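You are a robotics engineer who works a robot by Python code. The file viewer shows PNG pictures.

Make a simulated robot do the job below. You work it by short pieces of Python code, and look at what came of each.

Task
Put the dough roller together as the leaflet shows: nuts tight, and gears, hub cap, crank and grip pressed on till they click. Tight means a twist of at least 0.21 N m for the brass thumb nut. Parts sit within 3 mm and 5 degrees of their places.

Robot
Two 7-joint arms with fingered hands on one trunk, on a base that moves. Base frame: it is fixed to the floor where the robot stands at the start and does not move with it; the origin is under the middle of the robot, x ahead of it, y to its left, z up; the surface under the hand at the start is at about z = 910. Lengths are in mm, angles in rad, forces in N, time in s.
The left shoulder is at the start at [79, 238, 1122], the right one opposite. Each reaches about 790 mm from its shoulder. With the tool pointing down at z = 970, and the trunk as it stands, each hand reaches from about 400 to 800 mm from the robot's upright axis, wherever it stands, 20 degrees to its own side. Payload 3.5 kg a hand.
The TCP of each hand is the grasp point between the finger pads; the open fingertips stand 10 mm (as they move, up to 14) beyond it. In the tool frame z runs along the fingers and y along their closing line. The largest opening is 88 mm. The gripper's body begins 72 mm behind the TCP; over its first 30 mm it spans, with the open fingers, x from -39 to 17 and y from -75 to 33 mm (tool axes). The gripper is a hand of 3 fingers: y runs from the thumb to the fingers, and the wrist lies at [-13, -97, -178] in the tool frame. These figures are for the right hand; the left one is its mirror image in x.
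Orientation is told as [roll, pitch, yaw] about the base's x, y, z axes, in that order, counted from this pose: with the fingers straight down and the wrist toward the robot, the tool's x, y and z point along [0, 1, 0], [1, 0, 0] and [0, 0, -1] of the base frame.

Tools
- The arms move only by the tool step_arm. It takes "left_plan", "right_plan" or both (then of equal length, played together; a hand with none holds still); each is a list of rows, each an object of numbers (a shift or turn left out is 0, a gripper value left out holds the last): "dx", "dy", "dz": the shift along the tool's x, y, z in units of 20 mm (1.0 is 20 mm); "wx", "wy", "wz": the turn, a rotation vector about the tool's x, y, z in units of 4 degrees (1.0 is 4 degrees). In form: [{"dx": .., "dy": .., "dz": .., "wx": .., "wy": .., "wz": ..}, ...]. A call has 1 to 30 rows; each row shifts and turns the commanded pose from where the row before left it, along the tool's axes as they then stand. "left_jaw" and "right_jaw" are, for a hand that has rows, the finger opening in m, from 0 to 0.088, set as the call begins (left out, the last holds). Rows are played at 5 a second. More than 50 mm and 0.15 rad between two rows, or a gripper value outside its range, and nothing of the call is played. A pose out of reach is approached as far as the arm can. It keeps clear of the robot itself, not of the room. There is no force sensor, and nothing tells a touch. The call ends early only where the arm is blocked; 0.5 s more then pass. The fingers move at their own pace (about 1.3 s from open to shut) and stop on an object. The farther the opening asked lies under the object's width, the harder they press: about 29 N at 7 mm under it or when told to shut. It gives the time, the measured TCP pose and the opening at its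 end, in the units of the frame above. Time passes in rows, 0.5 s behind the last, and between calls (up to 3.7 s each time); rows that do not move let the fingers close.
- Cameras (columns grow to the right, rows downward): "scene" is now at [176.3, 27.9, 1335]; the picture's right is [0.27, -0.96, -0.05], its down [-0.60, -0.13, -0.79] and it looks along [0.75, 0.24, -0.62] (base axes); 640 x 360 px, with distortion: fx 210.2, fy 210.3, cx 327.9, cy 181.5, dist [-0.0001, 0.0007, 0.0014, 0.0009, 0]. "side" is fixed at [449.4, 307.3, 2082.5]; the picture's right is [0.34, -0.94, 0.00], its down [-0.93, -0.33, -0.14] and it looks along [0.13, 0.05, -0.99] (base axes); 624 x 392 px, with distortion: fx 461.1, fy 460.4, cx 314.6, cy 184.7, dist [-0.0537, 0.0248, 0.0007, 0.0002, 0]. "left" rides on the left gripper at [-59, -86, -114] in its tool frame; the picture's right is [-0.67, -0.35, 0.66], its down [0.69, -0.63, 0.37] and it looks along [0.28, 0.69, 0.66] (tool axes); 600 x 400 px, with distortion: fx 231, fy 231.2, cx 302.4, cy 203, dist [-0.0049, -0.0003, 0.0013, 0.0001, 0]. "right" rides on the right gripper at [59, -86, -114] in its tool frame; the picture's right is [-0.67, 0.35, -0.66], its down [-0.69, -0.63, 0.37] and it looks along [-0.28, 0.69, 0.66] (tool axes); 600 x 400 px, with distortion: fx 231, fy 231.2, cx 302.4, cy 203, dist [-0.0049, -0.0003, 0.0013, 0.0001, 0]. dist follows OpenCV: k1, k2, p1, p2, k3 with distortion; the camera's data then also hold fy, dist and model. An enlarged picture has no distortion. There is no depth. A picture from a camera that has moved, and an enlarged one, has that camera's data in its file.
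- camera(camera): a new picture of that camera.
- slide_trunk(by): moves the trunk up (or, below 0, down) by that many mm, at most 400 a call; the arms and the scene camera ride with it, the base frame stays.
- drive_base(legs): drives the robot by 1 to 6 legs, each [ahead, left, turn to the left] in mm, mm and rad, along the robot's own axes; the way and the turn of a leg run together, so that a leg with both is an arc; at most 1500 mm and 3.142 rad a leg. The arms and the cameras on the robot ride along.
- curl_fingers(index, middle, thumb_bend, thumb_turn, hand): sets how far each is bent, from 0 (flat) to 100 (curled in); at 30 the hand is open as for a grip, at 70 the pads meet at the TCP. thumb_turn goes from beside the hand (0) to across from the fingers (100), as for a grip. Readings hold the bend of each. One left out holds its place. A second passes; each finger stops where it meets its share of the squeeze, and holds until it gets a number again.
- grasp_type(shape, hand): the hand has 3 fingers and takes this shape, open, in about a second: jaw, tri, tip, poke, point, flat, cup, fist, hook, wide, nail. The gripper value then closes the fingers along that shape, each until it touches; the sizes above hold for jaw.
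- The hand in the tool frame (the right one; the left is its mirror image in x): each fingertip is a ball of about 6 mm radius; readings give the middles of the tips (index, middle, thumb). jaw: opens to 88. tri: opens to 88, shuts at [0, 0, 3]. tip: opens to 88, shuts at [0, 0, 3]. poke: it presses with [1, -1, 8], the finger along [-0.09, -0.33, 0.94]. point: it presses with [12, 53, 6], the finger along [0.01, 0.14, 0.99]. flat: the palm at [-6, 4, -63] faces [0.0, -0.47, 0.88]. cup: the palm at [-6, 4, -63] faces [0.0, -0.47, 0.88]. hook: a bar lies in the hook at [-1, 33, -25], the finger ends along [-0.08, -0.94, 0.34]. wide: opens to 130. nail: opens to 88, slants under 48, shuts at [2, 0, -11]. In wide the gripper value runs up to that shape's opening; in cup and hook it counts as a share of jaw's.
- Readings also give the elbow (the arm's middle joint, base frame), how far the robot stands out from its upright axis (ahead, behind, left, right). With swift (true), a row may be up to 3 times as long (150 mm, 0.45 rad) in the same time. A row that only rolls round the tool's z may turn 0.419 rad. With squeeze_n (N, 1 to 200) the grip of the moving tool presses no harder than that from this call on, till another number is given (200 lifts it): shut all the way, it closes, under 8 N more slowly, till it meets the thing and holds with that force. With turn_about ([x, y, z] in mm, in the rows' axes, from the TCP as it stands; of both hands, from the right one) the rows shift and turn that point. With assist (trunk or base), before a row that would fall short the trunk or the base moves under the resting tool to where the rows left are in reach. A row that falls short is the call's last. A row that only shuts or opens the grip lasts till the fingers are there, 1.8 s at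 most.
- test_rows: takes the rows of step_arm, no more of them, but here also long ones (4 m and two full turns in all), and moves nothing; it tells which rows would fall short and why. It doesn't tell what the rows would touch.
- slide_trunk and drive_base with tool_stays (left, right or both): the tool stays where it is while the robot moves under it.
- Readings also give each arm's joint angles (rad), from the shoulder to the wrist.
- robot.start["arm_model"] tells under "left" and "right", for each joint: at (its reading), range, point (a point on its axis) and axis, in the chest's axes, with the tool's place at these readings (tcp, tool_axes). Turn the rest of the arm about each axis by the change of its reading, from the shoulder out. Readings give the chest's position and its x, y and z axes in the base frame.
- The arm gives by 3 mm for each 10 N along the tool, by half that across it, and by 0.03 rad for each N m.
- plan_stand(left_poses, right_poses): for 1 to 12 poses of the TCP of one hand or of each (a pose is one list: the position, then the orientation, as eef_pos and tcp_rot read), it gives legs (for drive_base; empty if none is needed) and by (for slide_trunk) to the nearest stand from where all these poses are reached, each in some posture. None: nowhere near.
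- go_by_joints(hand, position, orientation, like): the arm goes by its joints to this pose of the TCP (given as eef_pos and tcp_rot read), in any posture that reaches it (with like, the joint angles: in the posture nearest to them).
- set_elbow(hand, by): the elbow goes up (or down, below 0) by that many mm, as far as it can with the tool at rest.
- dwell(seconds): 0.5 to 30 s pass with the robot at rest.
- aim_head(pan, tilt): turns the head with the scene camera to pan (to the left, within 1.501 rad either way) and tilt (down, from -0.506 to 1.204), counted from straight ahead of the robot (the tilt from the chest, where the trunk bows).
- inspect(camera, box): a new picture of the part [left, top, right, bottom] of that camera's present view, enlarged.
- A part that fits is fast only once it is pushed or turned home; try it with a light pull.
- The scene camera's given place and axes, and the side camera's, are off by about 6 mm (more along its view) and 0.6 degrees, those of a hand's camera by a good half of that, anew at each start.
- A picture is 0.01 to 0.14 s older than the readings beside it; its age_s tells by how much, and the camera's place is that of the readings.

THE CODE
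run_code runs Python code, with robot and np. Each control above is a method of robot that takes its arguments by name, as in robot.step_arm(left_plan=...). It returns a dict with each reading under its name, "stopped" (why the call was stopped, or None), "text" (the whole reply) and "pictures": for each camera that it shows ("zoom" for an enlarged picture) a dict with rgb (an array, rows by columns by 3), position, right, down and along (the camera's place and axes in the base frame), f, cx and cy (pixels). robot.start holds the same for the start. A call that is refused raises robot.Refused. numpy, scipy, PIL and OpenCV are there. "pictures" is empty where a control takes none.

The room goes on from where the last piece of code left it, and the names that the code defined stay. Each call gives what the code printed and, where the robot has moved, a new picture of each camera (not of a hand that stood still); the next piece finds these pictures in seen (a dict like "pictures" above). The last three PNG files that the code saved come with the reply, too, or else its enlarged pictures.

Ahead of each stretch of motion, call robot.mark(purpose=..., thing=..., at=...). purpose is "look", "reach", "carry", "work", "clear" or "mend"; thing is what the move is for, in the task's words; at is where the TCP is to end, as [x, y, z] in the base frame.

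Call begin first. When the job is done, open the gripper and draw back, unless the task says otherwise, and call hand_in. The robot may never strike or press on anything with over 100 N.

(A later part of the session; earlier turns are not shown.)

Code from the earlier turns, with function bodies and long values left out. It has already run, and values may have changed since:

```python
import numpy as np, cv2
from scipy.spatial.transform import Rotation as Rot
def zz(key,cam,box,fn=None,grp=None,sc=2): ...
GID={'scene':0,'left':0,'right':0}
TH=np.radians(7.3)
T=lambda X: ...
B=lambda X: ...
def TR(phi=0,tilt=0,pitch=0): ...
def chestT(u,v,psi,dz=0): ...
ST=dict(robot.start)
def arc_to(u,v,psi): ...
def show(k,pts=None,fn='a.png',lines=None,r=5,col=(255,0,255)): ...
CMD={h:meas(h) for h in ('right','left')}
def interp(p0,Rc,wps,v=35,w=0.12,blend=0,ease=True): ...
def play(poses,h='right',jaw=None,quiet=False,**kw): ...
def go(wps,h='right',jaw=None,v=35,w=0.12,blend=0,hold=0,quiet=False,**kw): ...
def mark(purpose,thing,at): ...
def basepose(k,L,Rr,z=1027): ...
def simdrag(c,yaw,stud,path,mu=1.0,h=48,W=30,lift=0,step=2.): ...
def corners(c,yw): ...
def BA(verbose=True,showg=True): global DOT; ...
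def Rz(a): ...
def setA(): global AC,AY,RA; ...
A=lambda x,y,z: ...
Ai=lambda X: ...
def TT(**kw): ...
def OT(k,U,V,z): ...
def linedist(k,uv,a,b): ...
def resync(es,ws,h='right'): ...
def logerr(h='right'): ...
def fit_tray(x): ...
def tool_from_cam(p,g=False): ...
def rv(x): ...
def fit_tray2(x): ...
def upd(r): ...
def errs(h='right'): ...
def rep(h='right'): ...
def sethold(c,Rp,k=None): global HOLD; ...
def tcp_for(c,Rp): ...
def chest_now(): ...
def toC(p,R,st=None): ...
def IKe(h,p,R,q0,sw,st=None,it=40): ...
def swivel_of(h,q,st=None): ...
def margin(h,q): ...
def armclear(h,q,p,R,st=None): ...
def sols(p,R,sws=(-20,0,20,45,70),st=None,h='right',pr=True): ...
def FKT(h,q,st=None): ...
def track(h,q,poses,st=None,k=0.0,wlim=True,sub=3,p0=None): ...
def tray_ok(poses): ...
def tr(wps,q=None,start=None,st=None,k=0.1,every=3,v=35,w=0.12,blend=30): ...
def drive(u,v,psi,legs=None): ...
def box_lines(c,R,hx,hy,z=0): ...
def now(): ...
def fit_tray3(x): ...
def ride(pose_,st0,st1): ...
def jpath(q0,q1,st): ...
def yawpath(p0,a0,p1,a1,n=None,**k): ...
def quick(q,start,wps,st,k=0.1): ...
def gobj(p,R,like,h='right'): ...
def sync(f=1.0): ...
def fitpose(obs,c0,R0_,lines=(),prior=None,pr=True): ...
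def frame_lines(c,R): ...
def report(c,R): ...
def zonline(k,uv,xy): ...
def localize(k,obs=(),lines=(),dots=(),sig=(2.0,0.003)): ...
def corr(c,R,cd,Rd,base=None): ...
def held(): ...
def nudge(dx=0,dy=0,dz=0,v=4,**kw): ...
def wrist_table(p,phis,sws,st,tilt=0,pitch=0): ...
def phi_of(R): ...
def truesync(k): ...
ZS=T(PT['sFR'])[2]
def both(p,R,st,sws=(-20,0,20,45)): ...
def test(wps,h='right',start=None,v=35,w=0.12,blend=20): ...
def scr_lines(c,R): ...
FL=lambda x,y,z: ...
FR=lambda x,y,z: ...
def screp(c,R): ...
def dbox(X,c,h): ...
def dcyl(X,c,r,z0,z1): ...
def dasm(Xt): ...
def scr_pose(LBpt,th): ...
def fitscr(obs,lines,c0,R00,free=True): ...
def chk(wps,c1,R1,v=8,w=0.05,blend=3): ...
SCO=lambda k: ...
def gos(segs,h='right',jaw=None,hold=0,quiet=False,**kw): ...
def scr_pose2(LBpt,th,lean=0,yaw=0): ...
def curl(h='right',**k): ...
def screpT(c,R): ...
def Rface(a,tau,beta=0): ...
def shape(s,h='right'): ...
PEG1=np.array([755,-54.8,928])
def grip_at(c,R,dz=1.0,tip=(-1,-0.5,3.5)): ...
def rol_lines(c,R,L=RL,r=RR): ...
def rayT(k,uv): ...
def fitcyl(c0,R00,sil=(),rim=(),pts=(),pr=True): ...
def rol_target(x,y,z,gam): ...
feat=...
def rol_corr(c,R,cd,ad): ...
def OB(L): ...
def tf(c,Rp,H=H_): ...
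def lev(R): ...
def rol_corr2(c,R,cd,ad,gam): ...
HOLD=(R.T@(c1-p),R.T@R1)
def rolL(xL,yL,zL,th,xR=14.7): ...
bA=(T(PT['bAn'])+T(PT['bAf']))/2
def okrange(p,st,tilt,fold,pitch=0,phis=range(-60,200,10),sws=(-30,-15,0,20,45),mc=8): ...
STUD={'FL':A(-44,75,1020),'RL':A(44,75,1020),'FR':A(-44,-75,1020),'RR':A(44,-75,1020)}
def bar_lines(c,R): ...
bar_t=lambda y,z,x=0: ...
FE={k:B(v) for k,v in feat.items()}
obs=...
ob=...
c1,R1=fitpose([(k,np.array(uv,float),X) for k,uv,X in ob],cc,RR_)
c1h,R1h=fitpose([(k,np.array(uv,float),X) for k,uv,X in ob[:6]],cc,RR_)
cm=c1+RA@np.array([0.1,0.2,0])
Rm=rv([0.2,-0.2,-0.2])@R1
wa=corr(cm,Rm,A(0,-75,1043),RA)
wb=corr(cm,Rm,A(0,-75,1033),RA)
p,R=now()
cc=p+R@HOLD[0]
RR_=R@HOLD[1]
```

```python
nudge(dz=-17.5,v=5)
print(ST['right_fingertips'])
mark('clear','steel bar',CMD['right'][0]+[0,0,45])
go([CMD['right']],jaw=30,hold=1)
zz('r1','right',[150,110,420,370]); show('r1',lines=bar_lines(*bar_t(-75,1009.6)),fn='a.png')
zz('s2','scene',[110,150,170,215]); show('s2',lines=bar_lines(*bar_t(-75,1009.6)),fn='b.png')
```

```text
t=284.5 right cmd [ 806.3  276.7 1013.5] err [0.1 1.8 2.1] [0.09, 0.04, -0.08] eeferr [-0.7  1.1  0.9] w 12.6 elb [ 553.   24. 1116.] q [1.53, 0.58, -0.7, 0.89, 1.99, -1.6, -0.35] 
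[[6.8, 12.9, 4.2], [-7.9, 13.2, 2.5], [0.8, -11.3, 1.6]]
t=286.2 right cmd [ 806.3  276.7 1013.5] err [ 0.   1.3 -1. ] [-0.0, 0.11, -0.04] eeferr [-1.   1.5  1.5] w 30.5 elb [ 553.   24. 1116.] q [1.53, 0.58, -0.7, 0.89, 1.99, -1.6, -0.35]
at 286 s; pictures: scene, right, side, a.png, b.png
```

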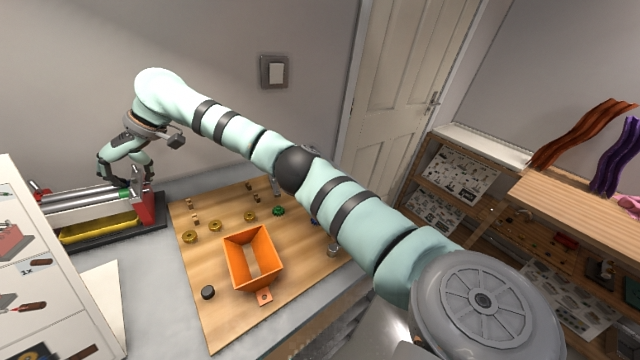

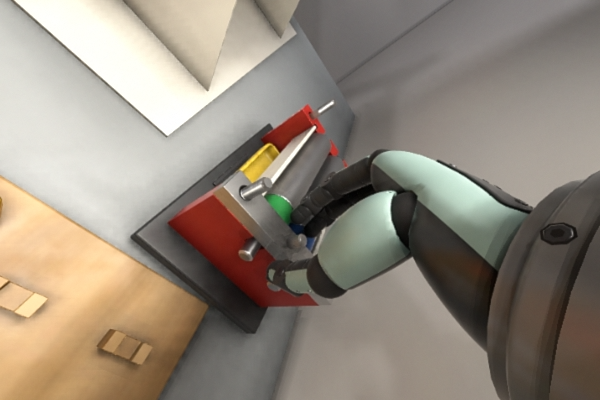

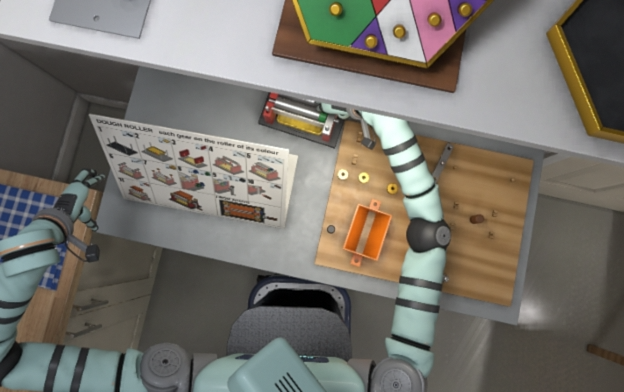

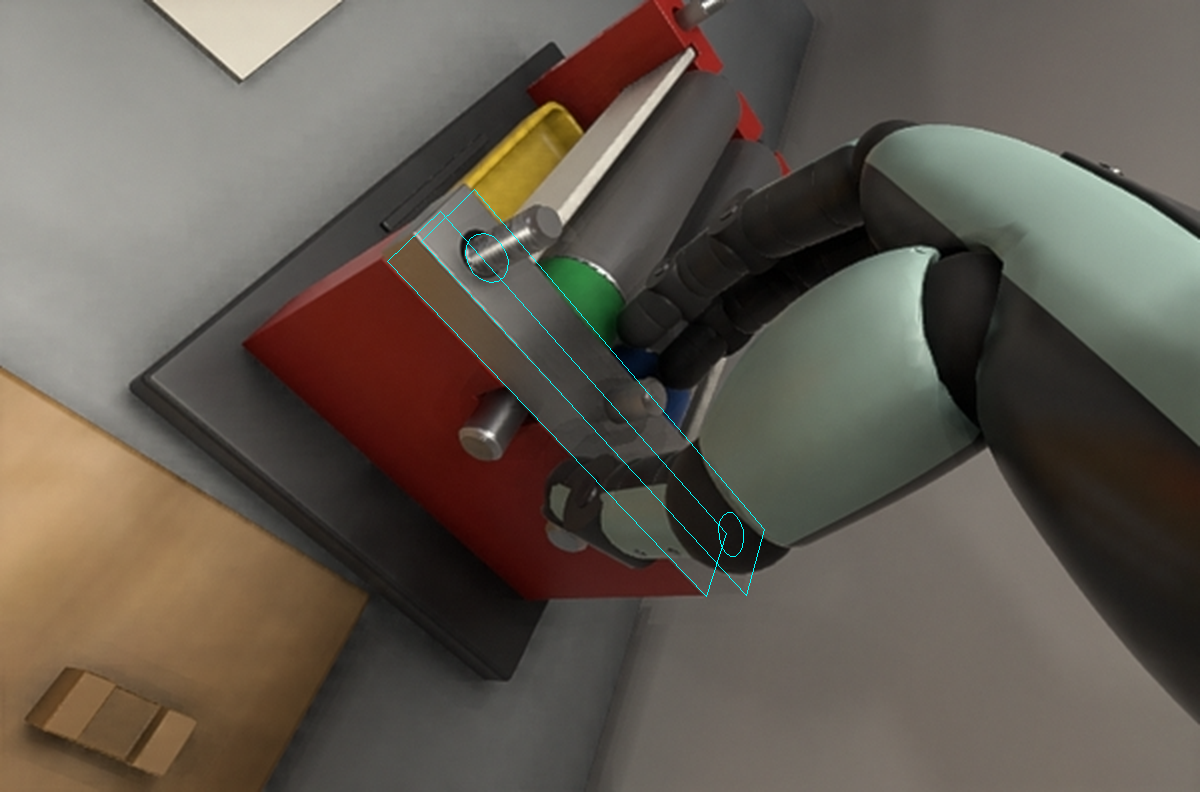

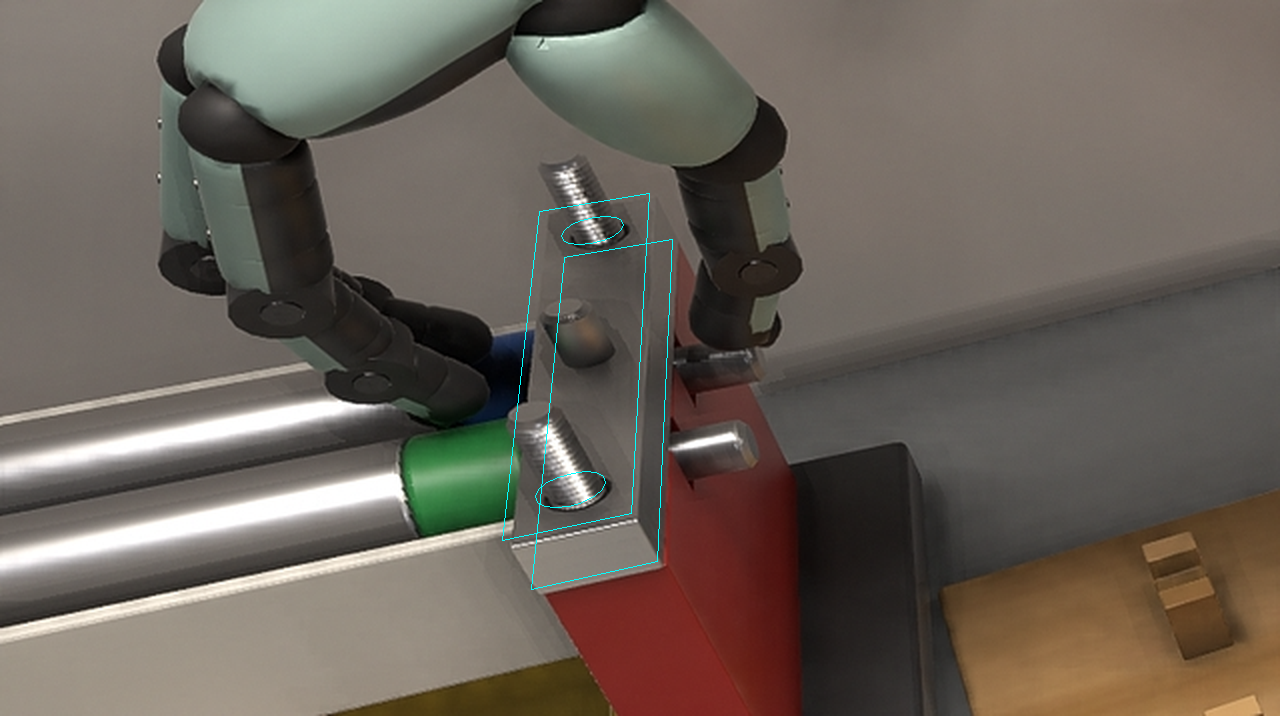

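```python
def stroke(p,st,ph0,tilt=0,fold=-1,k=0.1,sw=-15):
    q,e=IKe('right',p,TR(ph0,tilt),[1.0,0.9,-0.7,1.2,-1.8*fold,1.3*fold,0.5],sw,st)
    if e>5e-3: return 'no'
    res=[]
    for sg in (-1,1):
        qq=q.copy(); last=ph0; why=''
        for ph in np.arange(ph0+5*sg,ph0+200*sg,5*sg):
            R=TR(ph,tilt); Q,E=track('right',qq,[(p,R)],st=st,k=k)
            c=armclear('right',Q[0],p,R,st)
            if E[0]>0.01 or np.abs(Q[0]-qq).max()>0.3: why='ik';break
            if c<8: why='clr';break
            qq=Q[0]; last=ph
        res.append(f'{last}{why}')
    return '..'.join(res)
for s in [(90,285,45),(90,250,45),(90,320,45),(105,320,30),(125,330,20),(90,250,58),(90,300,58)]:
    st=chestT(*s); print(s,{n:stroke(STUD[n],st,ph) for n,ph in [('FL',85),('RL',50),('FR',60),('RR',40)]},'L',stroke(A(0,75,1015),st,84,-8))
```

```text
(90, 285, 45) {'FL': '55clr..140ik', 'RL': '-5clr..80clr', 'FR': '20clr..125ik', 'RR': '-75clr..90clr'} L 34clr..119clr
(90, 250, 45) {'FL': '55clr..135ik', 'RL': '-5clr..80clr', 'FR': '20clr..130ik', 'RR': '-75clr..90clr'} L 34clr..119clr
(90, 320, 45) {'FL': '55clr..140ik', 'RL': '-5clr..80clr', 'FR': '20clr..120ik', 'RR': '-75clr..90clr'} L 34clr..119clr
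(105, 320, 30) {'FL': '55clr..120clr', 'RL': '5clr..75ik', 'FR': '20clr..130ik', 'RR': '-75clr..90clr'} L 39clr..114ik
(125, 330, 20) {'FL': '55clr..110ik', 'RL': '10clr..65ik', 'FR': '20clr..130ik', 'RR': '-75clr..90ik'} L 39clr..104ik
(90, 250, 58) {'FL': '55clr..140ik', 'RL': '-20clr..80clr', 'FR': '20clr..125ik', 'RR': '-75clr..90clr'} L 29clr..119clr
(90, 300, 58) {'FL': '55clr..135ik', 'RL': '-15clr..80clr', 'FR': '20clr..120ik', 'RR': '-75clr..90clr'} L 34clr..119clr
at 286 s; pictures: none, as the robot has not moved
```

```python
RbA=Rz(-15.2); Ra=TR(74.8,-6)
pa=bA-[0,0,931.5]+[0,0,926.8]-Ra@np.array([-1,0,3.0])
p0,R0c=CMD['right']
w1=[(p0+[0,0,45],R0c),(p0+[-5,-60,45],R0c),(pa+[0,0,60],Ra)]
test(w1,blend=15); q=tr(w1,every=0,blend=15)
S0=np.array([127.9,246.2,10]); S1=np.array([90,275,50])
for t in np.linspace(0,1,9):
    st=chestT(*(S0+(S1-S0)*t)); Q,E=track('right',q,[w1[-1]]*2,st=st,k=0.1); q=Q[-1]; print(round(t,2),q.round(2).tolist(),E[-1].round(3),round(armclear('right',q,*w1[-1],st)))
q=tr([(pa,Ra)],q=q,start=w1[-1],st=st,every=0)
q=tr([(pa+[0,0,80],Ra),(A(0,-150,1075),TR(80,-6)),(A(0,40,1070),TR(84,-6)),(A(0,75,1048),TR(84,-6)),(A(0,75,1013),TR(84,-6))],q=q,start=(pa,Ra),st=st,every=3)
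print(arc_to(*S1))
```

```text
12 rows: every row is in reach | hand clr 83
    k 0.0 e0.00 st0.10 c83 [1.0, 1.2, -0.4, 1.3, 2.3, -1.7, -0.4]
    k 0.1 e0.00 st0.10 c82 [1.0, 1.2, -0.4, 1.3, 2.3, -1.7, -0.4]
    k 0.3 e0.00 st0.10 c76 [1.0, 1.2, -0.3, 1.3, 2.2, -1.7, -0.4]
   11 [755. -18. 990.] [0.97, 1.2, -0.37, 1.34, 2.26, -1.72, -0.39] e 0.0 sw -25 elb [ 461. -186. 1080.] clr 80
   maxerr 0.0 maxstep 0.1 minclr 80
0.0 [1.0, 1.19, -0.37, 1.33, 2.26, -1.74, -0.38] 0.0 77
0.12 [0.84, 1.32, -0.27, 1.37, 2.31, -1.7, -0.41] 0.0 84
0.25 [0.61, 1.44, -0.12, 1.4, 2.37, -1.64, -0.46] 0.0 96
0.38 [0.3, 1.53, 0.12, 1.41, 2.43, -1.59, -0.52] 0.0 109
0.5 [-0.04, 1.51, 0.46, 1.41, 2.45, -1.62, -0.53] 0.0 106
0.62 [-0.24, 1.41, 0.73, 1.4, 2.42, -1.74, -0.49] 0.0 88
0.75 [-0.36, 1.31, 0.94, 1.39, 2.41, -1.86, -0.46] 0.0 72
0.88 [-0.45, 1.22, 1.12, 1.37, 2.41, -1.97, -0.44] 0.0 61
1.0 [-0.54, 1.15, 1.26, 1.32, 2.42, -2.07, -0.44] 0.0 56
   1 [755. -18. 930.] [-0.43, 1.04, 1.18, 1.34, 2.29, -2.02, -0.53] e 0.0 sw -38 elb [ 454.  -84. 1015.] clr 15
   maxerr 0.0 maxstep 0.07 minclr 15
   0 [755. -18. 947.] [-0.45, 1.07, 1.2, 1.34, 2.33, -2.04, -0.5] e 0.0 sw -37 elb [ 456.  -87. 1026.] clr 26
   3 [ 763.   19. 1021.] [-0.51, 1.22, 1.26, 1.37, 2.45, -2.07, -0.33] e 0.0 sw -34 elb [ 477.  -87. 1070.] clr 70
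   6 [ 782.  116. 1049.] [-0.36, 1.37, 1.07, 1.44, 2.41, -1.95, -0.2] e 0.0 sw -30 elb [ 517.  -58. 1091.] clr 91
   9 [ 800.  214. 1073.] [-0.12, 1.58, 0.72, 1.4, 2.4, -1.75, -0.18] e 0.0 sw -20 elb [ 555.  -17. 1133.] clr 91
   12 [ 811.  316. 1072.] [0.64, 1.71, -0.18, 1.36, 2.4, -1.51, -0.21] e 0.0 sw -7 elb [ 586.   39. 1168.] clr 77
   15 [ 822.  412. 1055.] [1.06, 1.39, -0.38, 1.23, 2.13, -1.64, -0.07] e 0.0 sw -22 elb [ 621.  125. 1125.] clr 59
   17 [ 823.  428. 1013.] [0.99, 1.32, -0.38, 1.24, 2.04, -1.55, -0.11] e 0.0 sw -22 elb [ 621.  131. 1103.] clr 63
   maxerr 0.0 maxstep 0.42 minclr 26
[-18.824641707142685, 44.62970218721276, 0.6980736613927507]
at 286 s; pictures: scene, side
```

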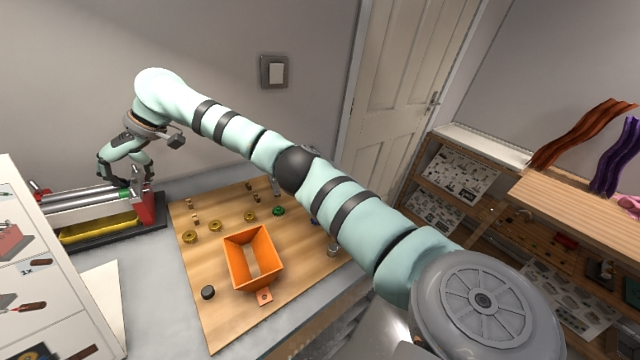

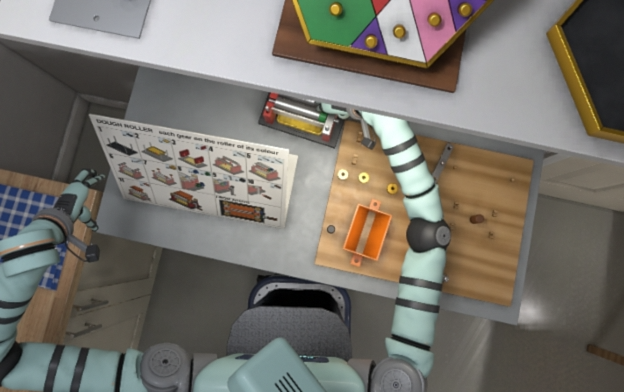

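```python
w1=[(p0+[0,0,42],R0c),(p0+[-5,-60,42],R0c),(pa+[0,15,65],Ra),(pa+[0,0,36]-[0,1.8,0],Ra)]
ps=interp(*CMD['right'],w1,v=33,w=0.11,blend=15)
mark('reach','steel bar',pa)
play(ps+[ps[-1]])
zz('r1','right',[130,110,420,370]); show('r1',{'peg':B(PEG1)},lines=bar_lines(bA,RbA),fn='a.png')
zz('d1','side',[400,130,490,190]); show('d1',lines=bar_lines(bA,RbA),fn='b.png')
p,R=now(); print([ (RbA.T@(p+R@np.array(t)-bA)).round(1) for t in ST['right_fingertips']], RbA.T@(PEG1-bA))
```

```text
t=290.1 right cmd [755.4 -19.8 965.6] err [0.  1.5 2.7] [0.36, -0.04, 0.19] eeferr [-3.4 -0.3  1.3] w 30.4 elb [ 451. -191. 1072.] q [0.93, 1.23, -0.4, 1.36, 2.26, -1.64, -0.45] 
[array([-6. , 20.6, 32.6]), array([ 7.8, 21.2, 35.5]), array([ -1.1, -22.5,  34.6])] [  7.9 -35.6  -3.5]
at 290 s; pictures: scene, right, side, a.png, b.png
```

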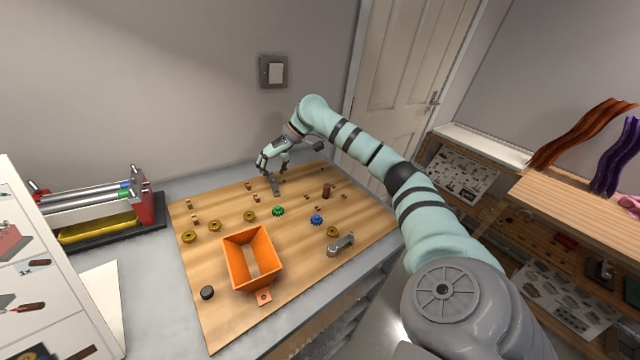

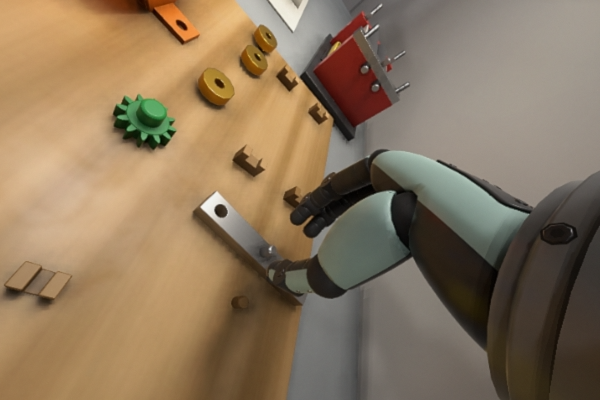

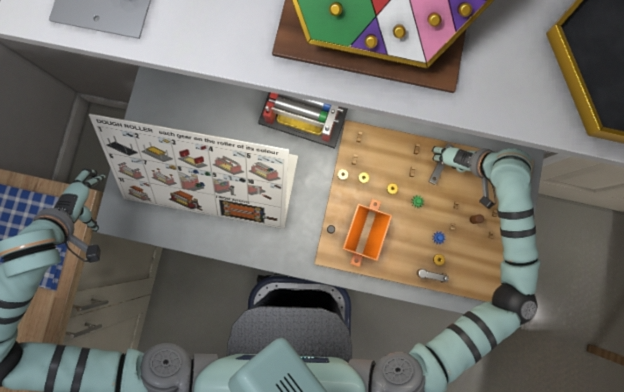

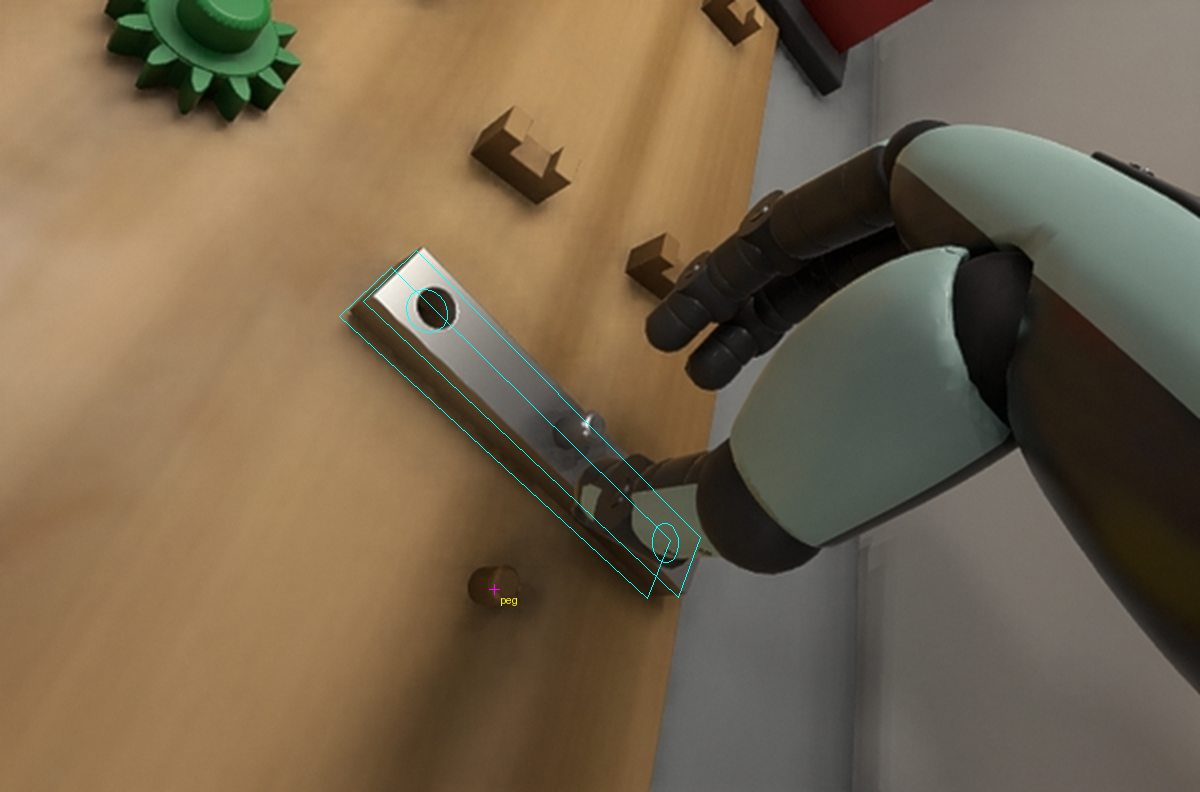

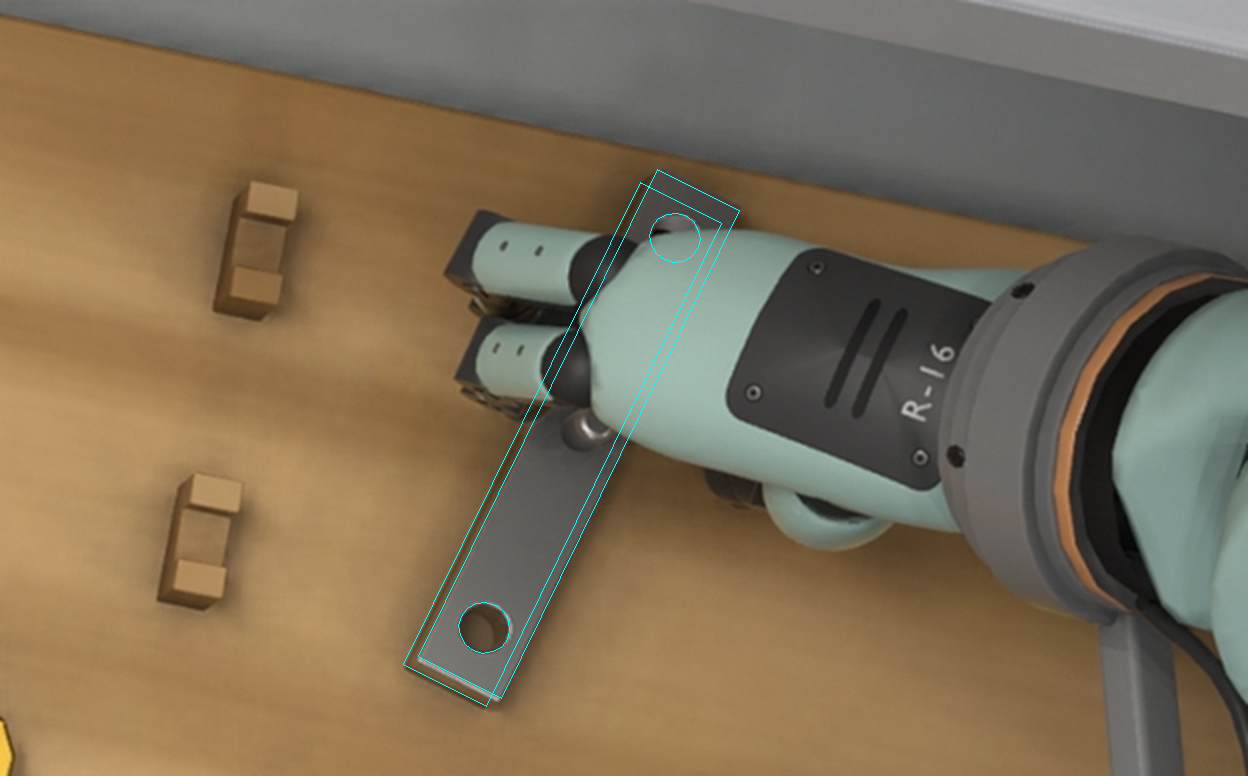

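```python
pc=pa-[-0.3,0.8,0]
go([(pc,Ra)],v=12,hold=1)
p,R=now(); tp=[ (RbA.T@(p+R@np.array(t)-bA)).round(1) for t in ST['right_fingertips']]; print(tp)
dz=np.clip(-5.0-np.mean([t[2] for t in tp]),-1.5,1.5)
pc=pc+[0,0,dz]
go([(pc,Ra)],jaw=4,hold=4,squeeze_n=20)
print(ST['right_fingertips']); sethold(bA,RbA)
mark('carry','steel bar',tcp_for(*bar_t(75,1009.6))[0])
go([(pc+[0,0,40],Ra)],v=11)
p,R=now(); cc=p+R@HOLD[0]; RR_=R@HOLD[1]; print(ST['right_fingertips'])
zz('r1','right',[150,130,400,350]); show('r1',lines=bar_lines(cc,RR_),fn='a.png')
zz('d1','side',[400,130,490,190]); show('d1',lines=bar_lines(cc,RR_),fn='b.png')
# pre-drive pose and sweep check
S0=np.r_[T(list(ST['robot x, y, heading'][:2])+[0])[:2],np.degrees(ST['robot x, y, heading'][2]-TH)]
post=(np.array([797,372,1078.]),TR(84,-6))
def rigid(p,R,Sa,Sb): D=Rz(Sb[2]-Sa[2]); return D@(p-[Sa[0],Sa[1],0])+[Sb[0],Sb[1],0],D@R
pre=rigid(*post,S1,S0); print(pre[0])
q=tr([pre],every=0)
for t in np.linspace(0,1,9):
    S=S0+(S1-S0)*t; pp=rigid(*pre,S0,S); print(pp[0].round(0),round(armclear('right',q,*pp,chestT(*S))),end='; ')
tr([(A(0,75,1048),TR(84,-6)),(A(0,75,1013),TR(84,-6))],q=q,start=post,st=chestT(*S1),every=0)
```

```text
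t=291.4 right cmd [755.7 -18.8 929.6] err [-1.3  0.7  0.9] [0.36, -0.07, 0.23] eeferr [-2.3  1.   1. ] w 30.4 elb [ 446. -190. 1056.] q [0.86, 1.18, -0.39, 1.36, 2.19, -1.57, -0.51] 
[array([-7.1, 20.5, -5.2]), array([ 6.8, 21.1, -2.4]), array([ -2.1, -22.6,  -3.3])]
t=292.9 right cmd [755.7 -18.8 928.3] err [-1.5 -0.   2.4] [0.43, 0.02, 0.23] eeferr [-3.5 -0.7  1.2] w 13.0 elb [ 446. -190. 1056.] q [0.86, 1.18, -0.39, 1.36, 2.19, -1.57, -0.51] 
[[0.3, 9.3, 2.6], [-9.6, 9.9, 1.0], [-0.3, -14.3, 2.5]]
t=294.2 right cmd [755.7 -18.8 968.3] err [-0.6 -0.3 -0.4] [0.27, -0.12, 0.24] eeferr [-2.9 -0.7  1.7] w 10.5 elb [ 452. -194. 1077.] q [0.93, 1.23, -0.4, 1.36, 2.26, -1.64, -0.45] 
[[10.0, 7.6, 3.2], [-7.9, 11.0, 3.4], [-1.9, -14.4, 1.7]]
[ 731.8 -133.8 1078. ]
   5 [ 732. -134. 1078.] [0.87, 1.57, -0.29, 1.4, 2.26, -1.59, -0.05] e 0.0 sw -15 elb [ 394. -238. 1151.] clr 144
   maxerr 0.0 maxstep 0.08 minclr 83
[ 732. -134. 1078.] 139; [ 758.  -76. 1078.] 128; [ 779.  -16. 1078.] 107; [ 795.   46. 1078.] 92; [ 806.  110. 1078.] 82; [ 812.  175. 1078.] 77; [ 813.  241. 1078.] 78; [ 807.  306. 1078.] 84; [ 797.  372. 1078.] 61;    3 [ 823.  428. 1013.] [0.99, 1.32, -0.37, 1.24, 2.04, -1.56, -0.11] e 0.0 sw -22 elb [ 621.  132. 1102.] clr 63
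   maxerr 0.0 maxstep 0.11 minclr 53
at 294 s; pictures: scene, right, side, a.png, b.png
```

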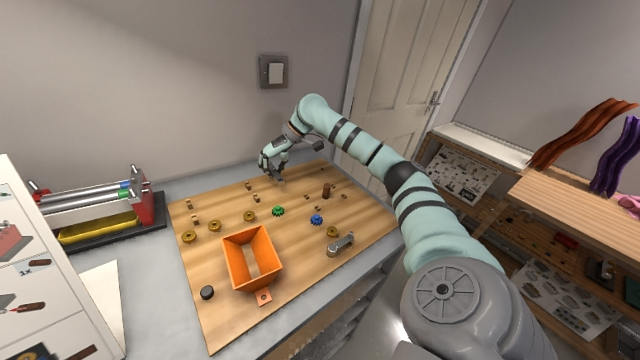

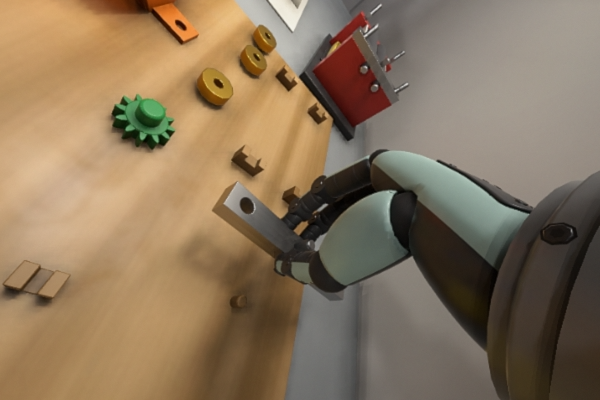

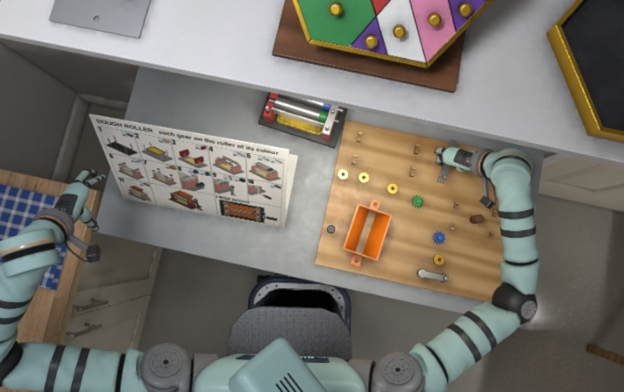

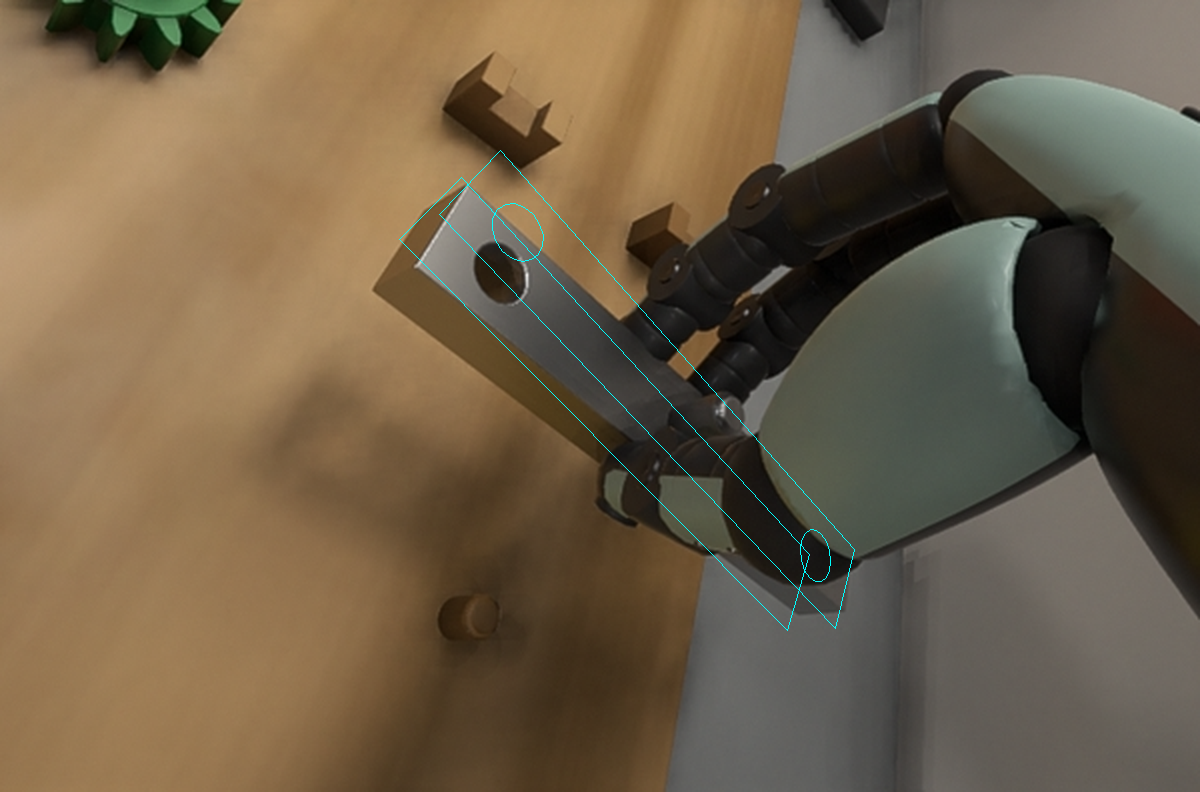

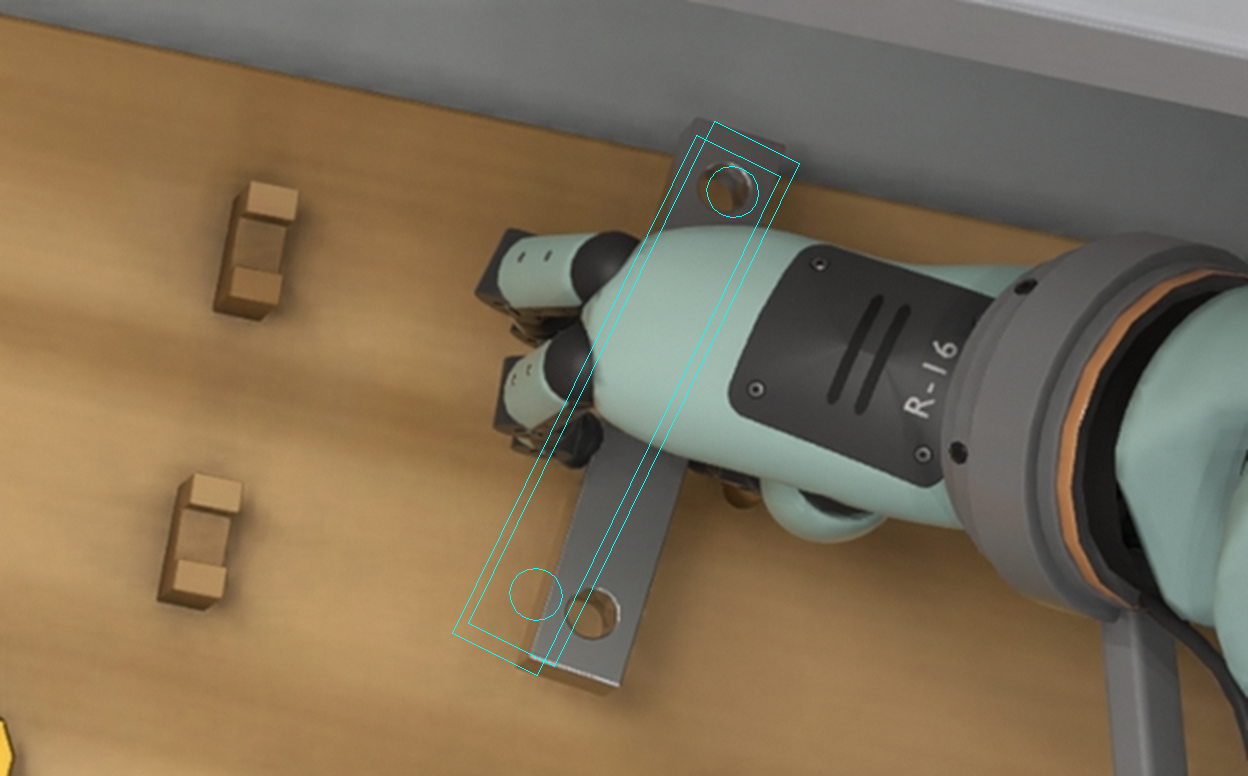

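```python
for i in range(3):
    go([CMD['right']],squeeze_n=12,quiet=True) if i==0 else upd(robot.dwell(seconds=0.5))
    print(ST['t'],ST['right_gripper_width'],ST['right_fingertips'],{k:v for k,v in ST.items() if 'bend' in k and 'right' in k})
GID['right']+=1
zz('r1','right',[150,130,400,350]); show('r1',lines=bar_lines(cc,RR_),fn='a.png')
zz('d1','side',[400,130,490,190]); show('d1',lines=bar_lines(cc,RR_),fn='b.png')
print(list(ST.keys()))
```

```text
294.9 11.8 [[6.5, 11.5, 3.7], [-8.8, 9.7, 3.1], [2.5, -14.3, 1.7]] {'right_bend': [65.0, 67.0, 62.0, 100.0]}
295.4 12.0 [[5.2, 11.1, 3.8], [-8.8, 9.7, 3.1], [2.5, -14.3, 1.7]] {'right_bend': [65.0, 66.0, 62.0, 100.0]}
295.9 12.4 [[5.2, 10.9, 2.3], [-8.8, 9.7, 3.1], [2.5, -14.3, 1.7]] {'right_bend': [65.0, 66.0, 62.0, 100.0]}
['stopped', 'text', 't', 'left_eef_pos', 'left_tcp_rot', 'left_gripper_width', 'left_shape', 'left_bend', 'left_fingertips', 'left_joint angles', 'left_elbow', 'right_eef_pos', 'right_tcp_rot', 'right_gripper_width', 'right_shape', 'right_bend', 'right_fingertips', 'right_joint angles', 'right_elbow', 'trunk travel left (down, up)', 'robot x, y, heading', 'stands out', 'chest position', 'chest axes', 'head pan, tilt', 'pictures', 'arm_model', "right joints allow a turn about the tool's z of", 'stopped in leg 1', 'taken']
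at 296 s; pictures: scene, side, a.png, b.png
```

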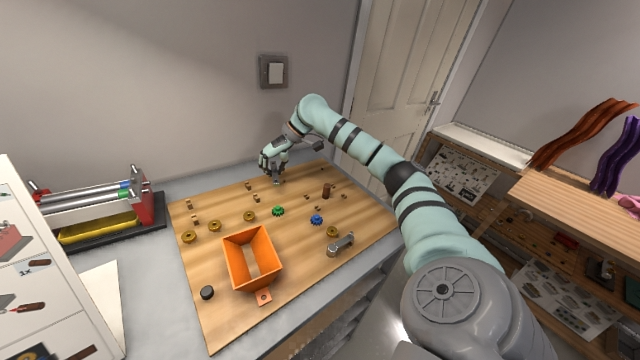

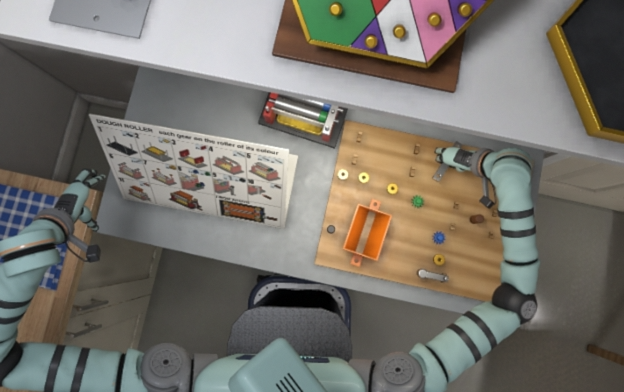

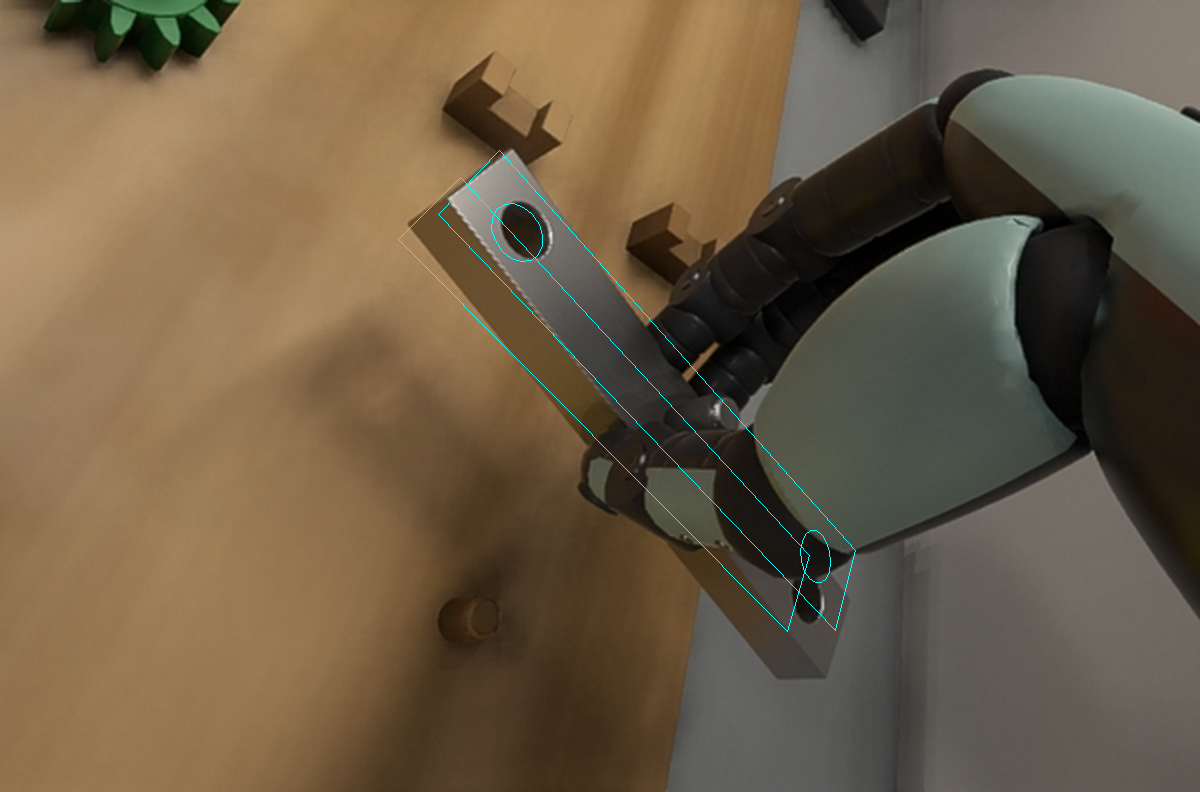

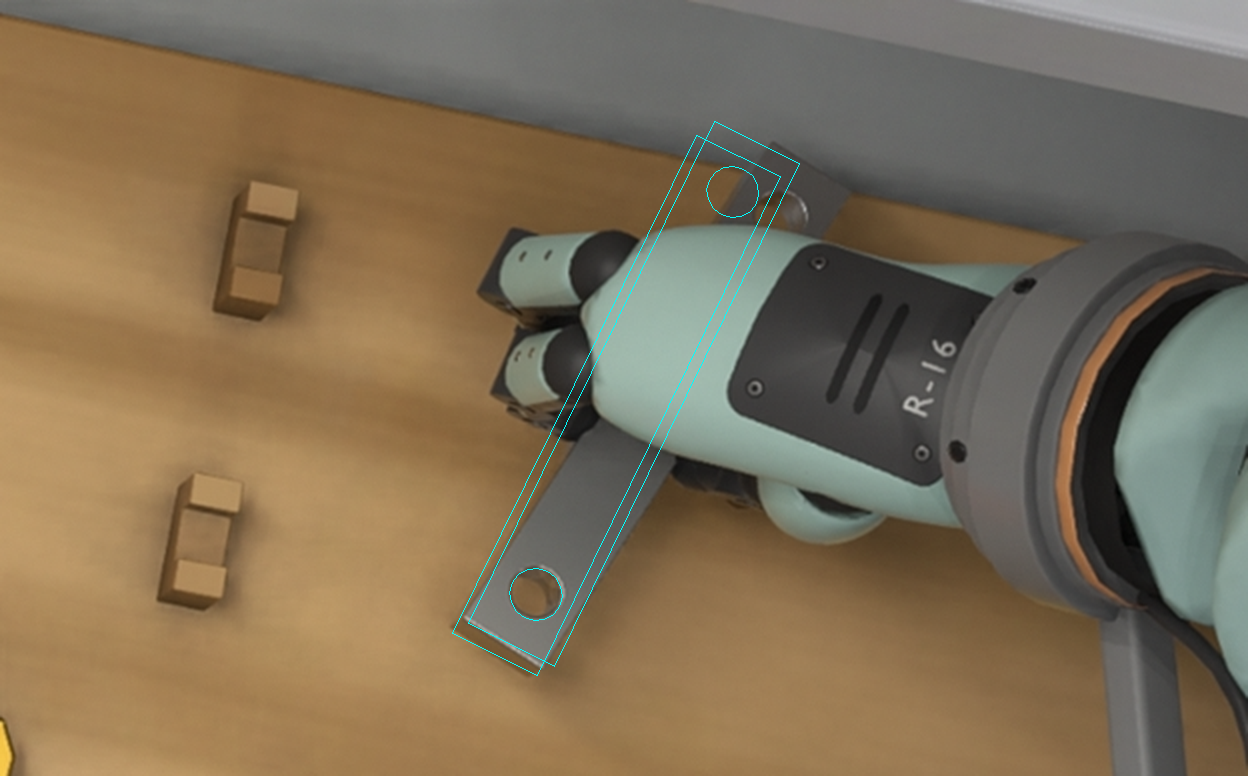

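```python
ob=[('r1',(513,149),(-55,9,0)),('r1',(448,199),(-55,-9,0)),('r1',(408,223),(-55,-9,-12)),('r1',(527,231),(-44,0,0)),('r1',(826,678),(55,-9,0)),('r1',(779,678),(55,-9,-12)),('r1',(850,598),(55,9,0)),
('d1',(537,593),(-44,0,0)),('d1',(465,617),(-55,9,0)),('d1',(542,666),(-55,-9,0)),('d1',(774,142),(55,9,0)),('d1',(851,191),(55,-9,0))]
c1,R1=fitpose([(k,np.array(uv,float),X) for k,uv,X in ob],cc,RR_); sethold(c1,R1)
print(np.degrees(Rot.from_matrix(RbA.T@R1).as_rotvec()).round(1),HOLD[0])
ph,Rh=tcp_for(*bar_t(75,1049)); print(ph,np.degrees(Rot.from_matrix(TR(84,0).T@Rh).as_rotvec()).round(1))
post=(np.array([797,372,1078.]),Rh); pre=rigid(*post,S1,S0)
w=[(CMD['right'][0]+[-3,-20,45],CMD['right'][1]),pre]
test(w,v=25,blend=15); q=tr(w,every=0)
print([round(armclear('right',q,*rigid(*pre,S0,S0+(S1-S0)*t),chestT(*(S0+(S1-S0)*t)))) for t in np.linspace(0,1,9)])
tr([(ph,Rh),(ph-[0,0,35],Rh)],q=q,start=post,st=chestT(*S1),every=0)
```

```text
fit [756.3 -22.9 970.5] [-0.72, -0.1, -6.62] sd [0.07, 0.06, 0.11, 0.53, 0.22, 0.07] res [ 2. -1. -1.  0. -2.  3. -2. -4.  1.  1. -2.  1.  3.  0. -1. -1. -1. -4.  3. -1. -4.  0. -0.  2.]
[-0.8 -0.5 -6.6] [-2.2 -3.7 -2.7]
[ 821.3  431.3 1046.2] [-1.5 -5.5 -6.7]
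8 rows: every row is in reach | hand clr 136
    k 0.0 e0.00 st0.08 c85 [0.9, 1.6, -0.3, 1.3, 2.4, -1.6, -0.2]
    k 0.1 e0.00 st0.08 c84 [0.9, 1.5, -0.3, 1.3, 2.4, -1.6, -0.2]
    k 0.3 e0.00 st0.08 c84 [0.9, 1.5, -0.2, 1.3, 2.3, -1.7, -0.2]
   5 [ 732. -134. 1078.] [0.89, 1.54, -0.28, 1.34, 2.35, -1.65, -0.18] e 0.0 sw -17 elb [ 400. -235. 1146.] clr 140
   maxerr 0.0 maxstep 0.08 minclr 84
[135, 129, 109, 93, 83, 79, 77, 77, 77]
   4 [ 821.  431. 1011.] [1.0, 1.28, -0.34, 1.18, 2.12, -1.62, -0.24] e 0.0 sw -25 elb [ 622.  141. 1097.] clr 55
   maxerr 0.0 maxstep 0.08 minclr 55
at 296 s; pictures: scene, side
```

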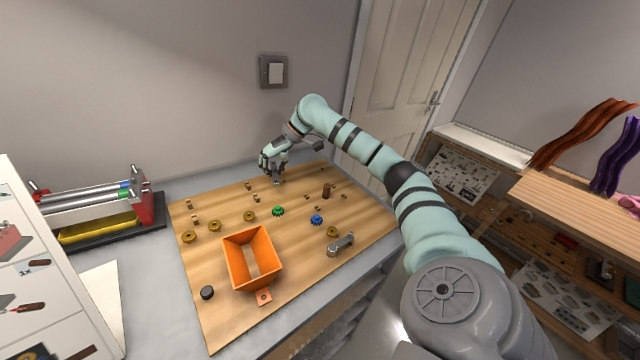

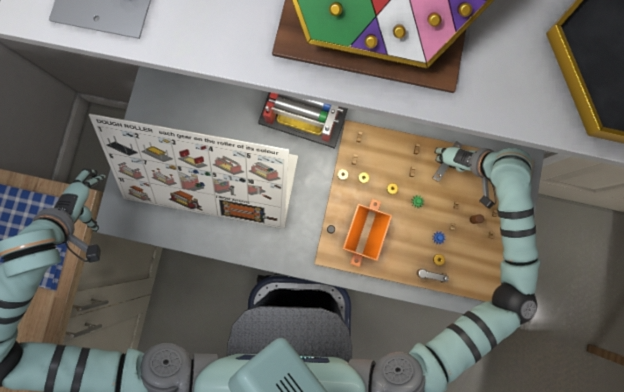

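```python
def leg(Sa,Sb):
    th=np.radians(Sb[2]-Sa[2]); d=(Rz(-Sa[2])@np.array([Sb[0]-Sa[0],Sb[1]-Sa[1],0]))[:2]
    V=np.eye(2) if abs(th)<1e-4 else np.array([[np.sin(th),np.cos(th)-1],[1-np.cos(th),np.sin(th)]])/th
    a=np.linalg.solve(V,d); return [float(a[0]),float(a[1]),float(th)]
def stand(): return np.r_[T(list(ST['robot x, y, heading'][:2])+[0])[:2],np.degrees(ST['robot x, y, heading'][2]-TH)]
go(w,v=25,blend=15)
print(ST['right_fingertips'])
Sm=np.array([92,258,27]); S1=np.array([89,275,50])
drive(0,0,0,legs=[leg(S0,Sm),leg(Sm,S1)])
p,R=now(); cc=p+R@HOLD[0]; RR_=R@HOLD[1]; print(ST['right_fingertips'],Ai(cc))
zz('r1','right',[100,100,440,390]); show('r1',FE,lines=bar_lines(cc,RR_),fn='a.png')
```

```text
t=297.8 right cmd [ 731.8 -133.8 1078. ] err [-3.2 -0.8  0.4] [0.1, 0.12, -0.15] eeferr [-5.4 -0.7 -0.6] w 12.5 elb [ 394. -236. 1153.] q [0.86, 1.59, -0.3, 1.36, 2.39, -1.61, -0.19] 
[[5.0, 10.2, 2.5], [-9.4, 11.3, 2.8], [-0.2, -15.5, 1.9]]
robot [ 87.6 273.5] 49.7 | head pan, tilt: [-0.848, 0.55]
t=300.8 right cmd [ 792.9  362.7 1078.8] err [0. 0. 0.] [0.0, 0.0, 0.0] eeferr [-1.2 -1.3  0.2] w 12.4 elb [ 596.   67. 1155.] q [0.86, 1.58, -0.3, 1.36, 2.39, -1.61, -0.2] 
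[[5.0, 10.2, 2.5], [-10.2, 11.4, 3.1], [0.4, -15.0, 1.5]] [ -21.1    3.7 1081.6]
at 301 s; pictures: scene, right, left, side, a.png
```

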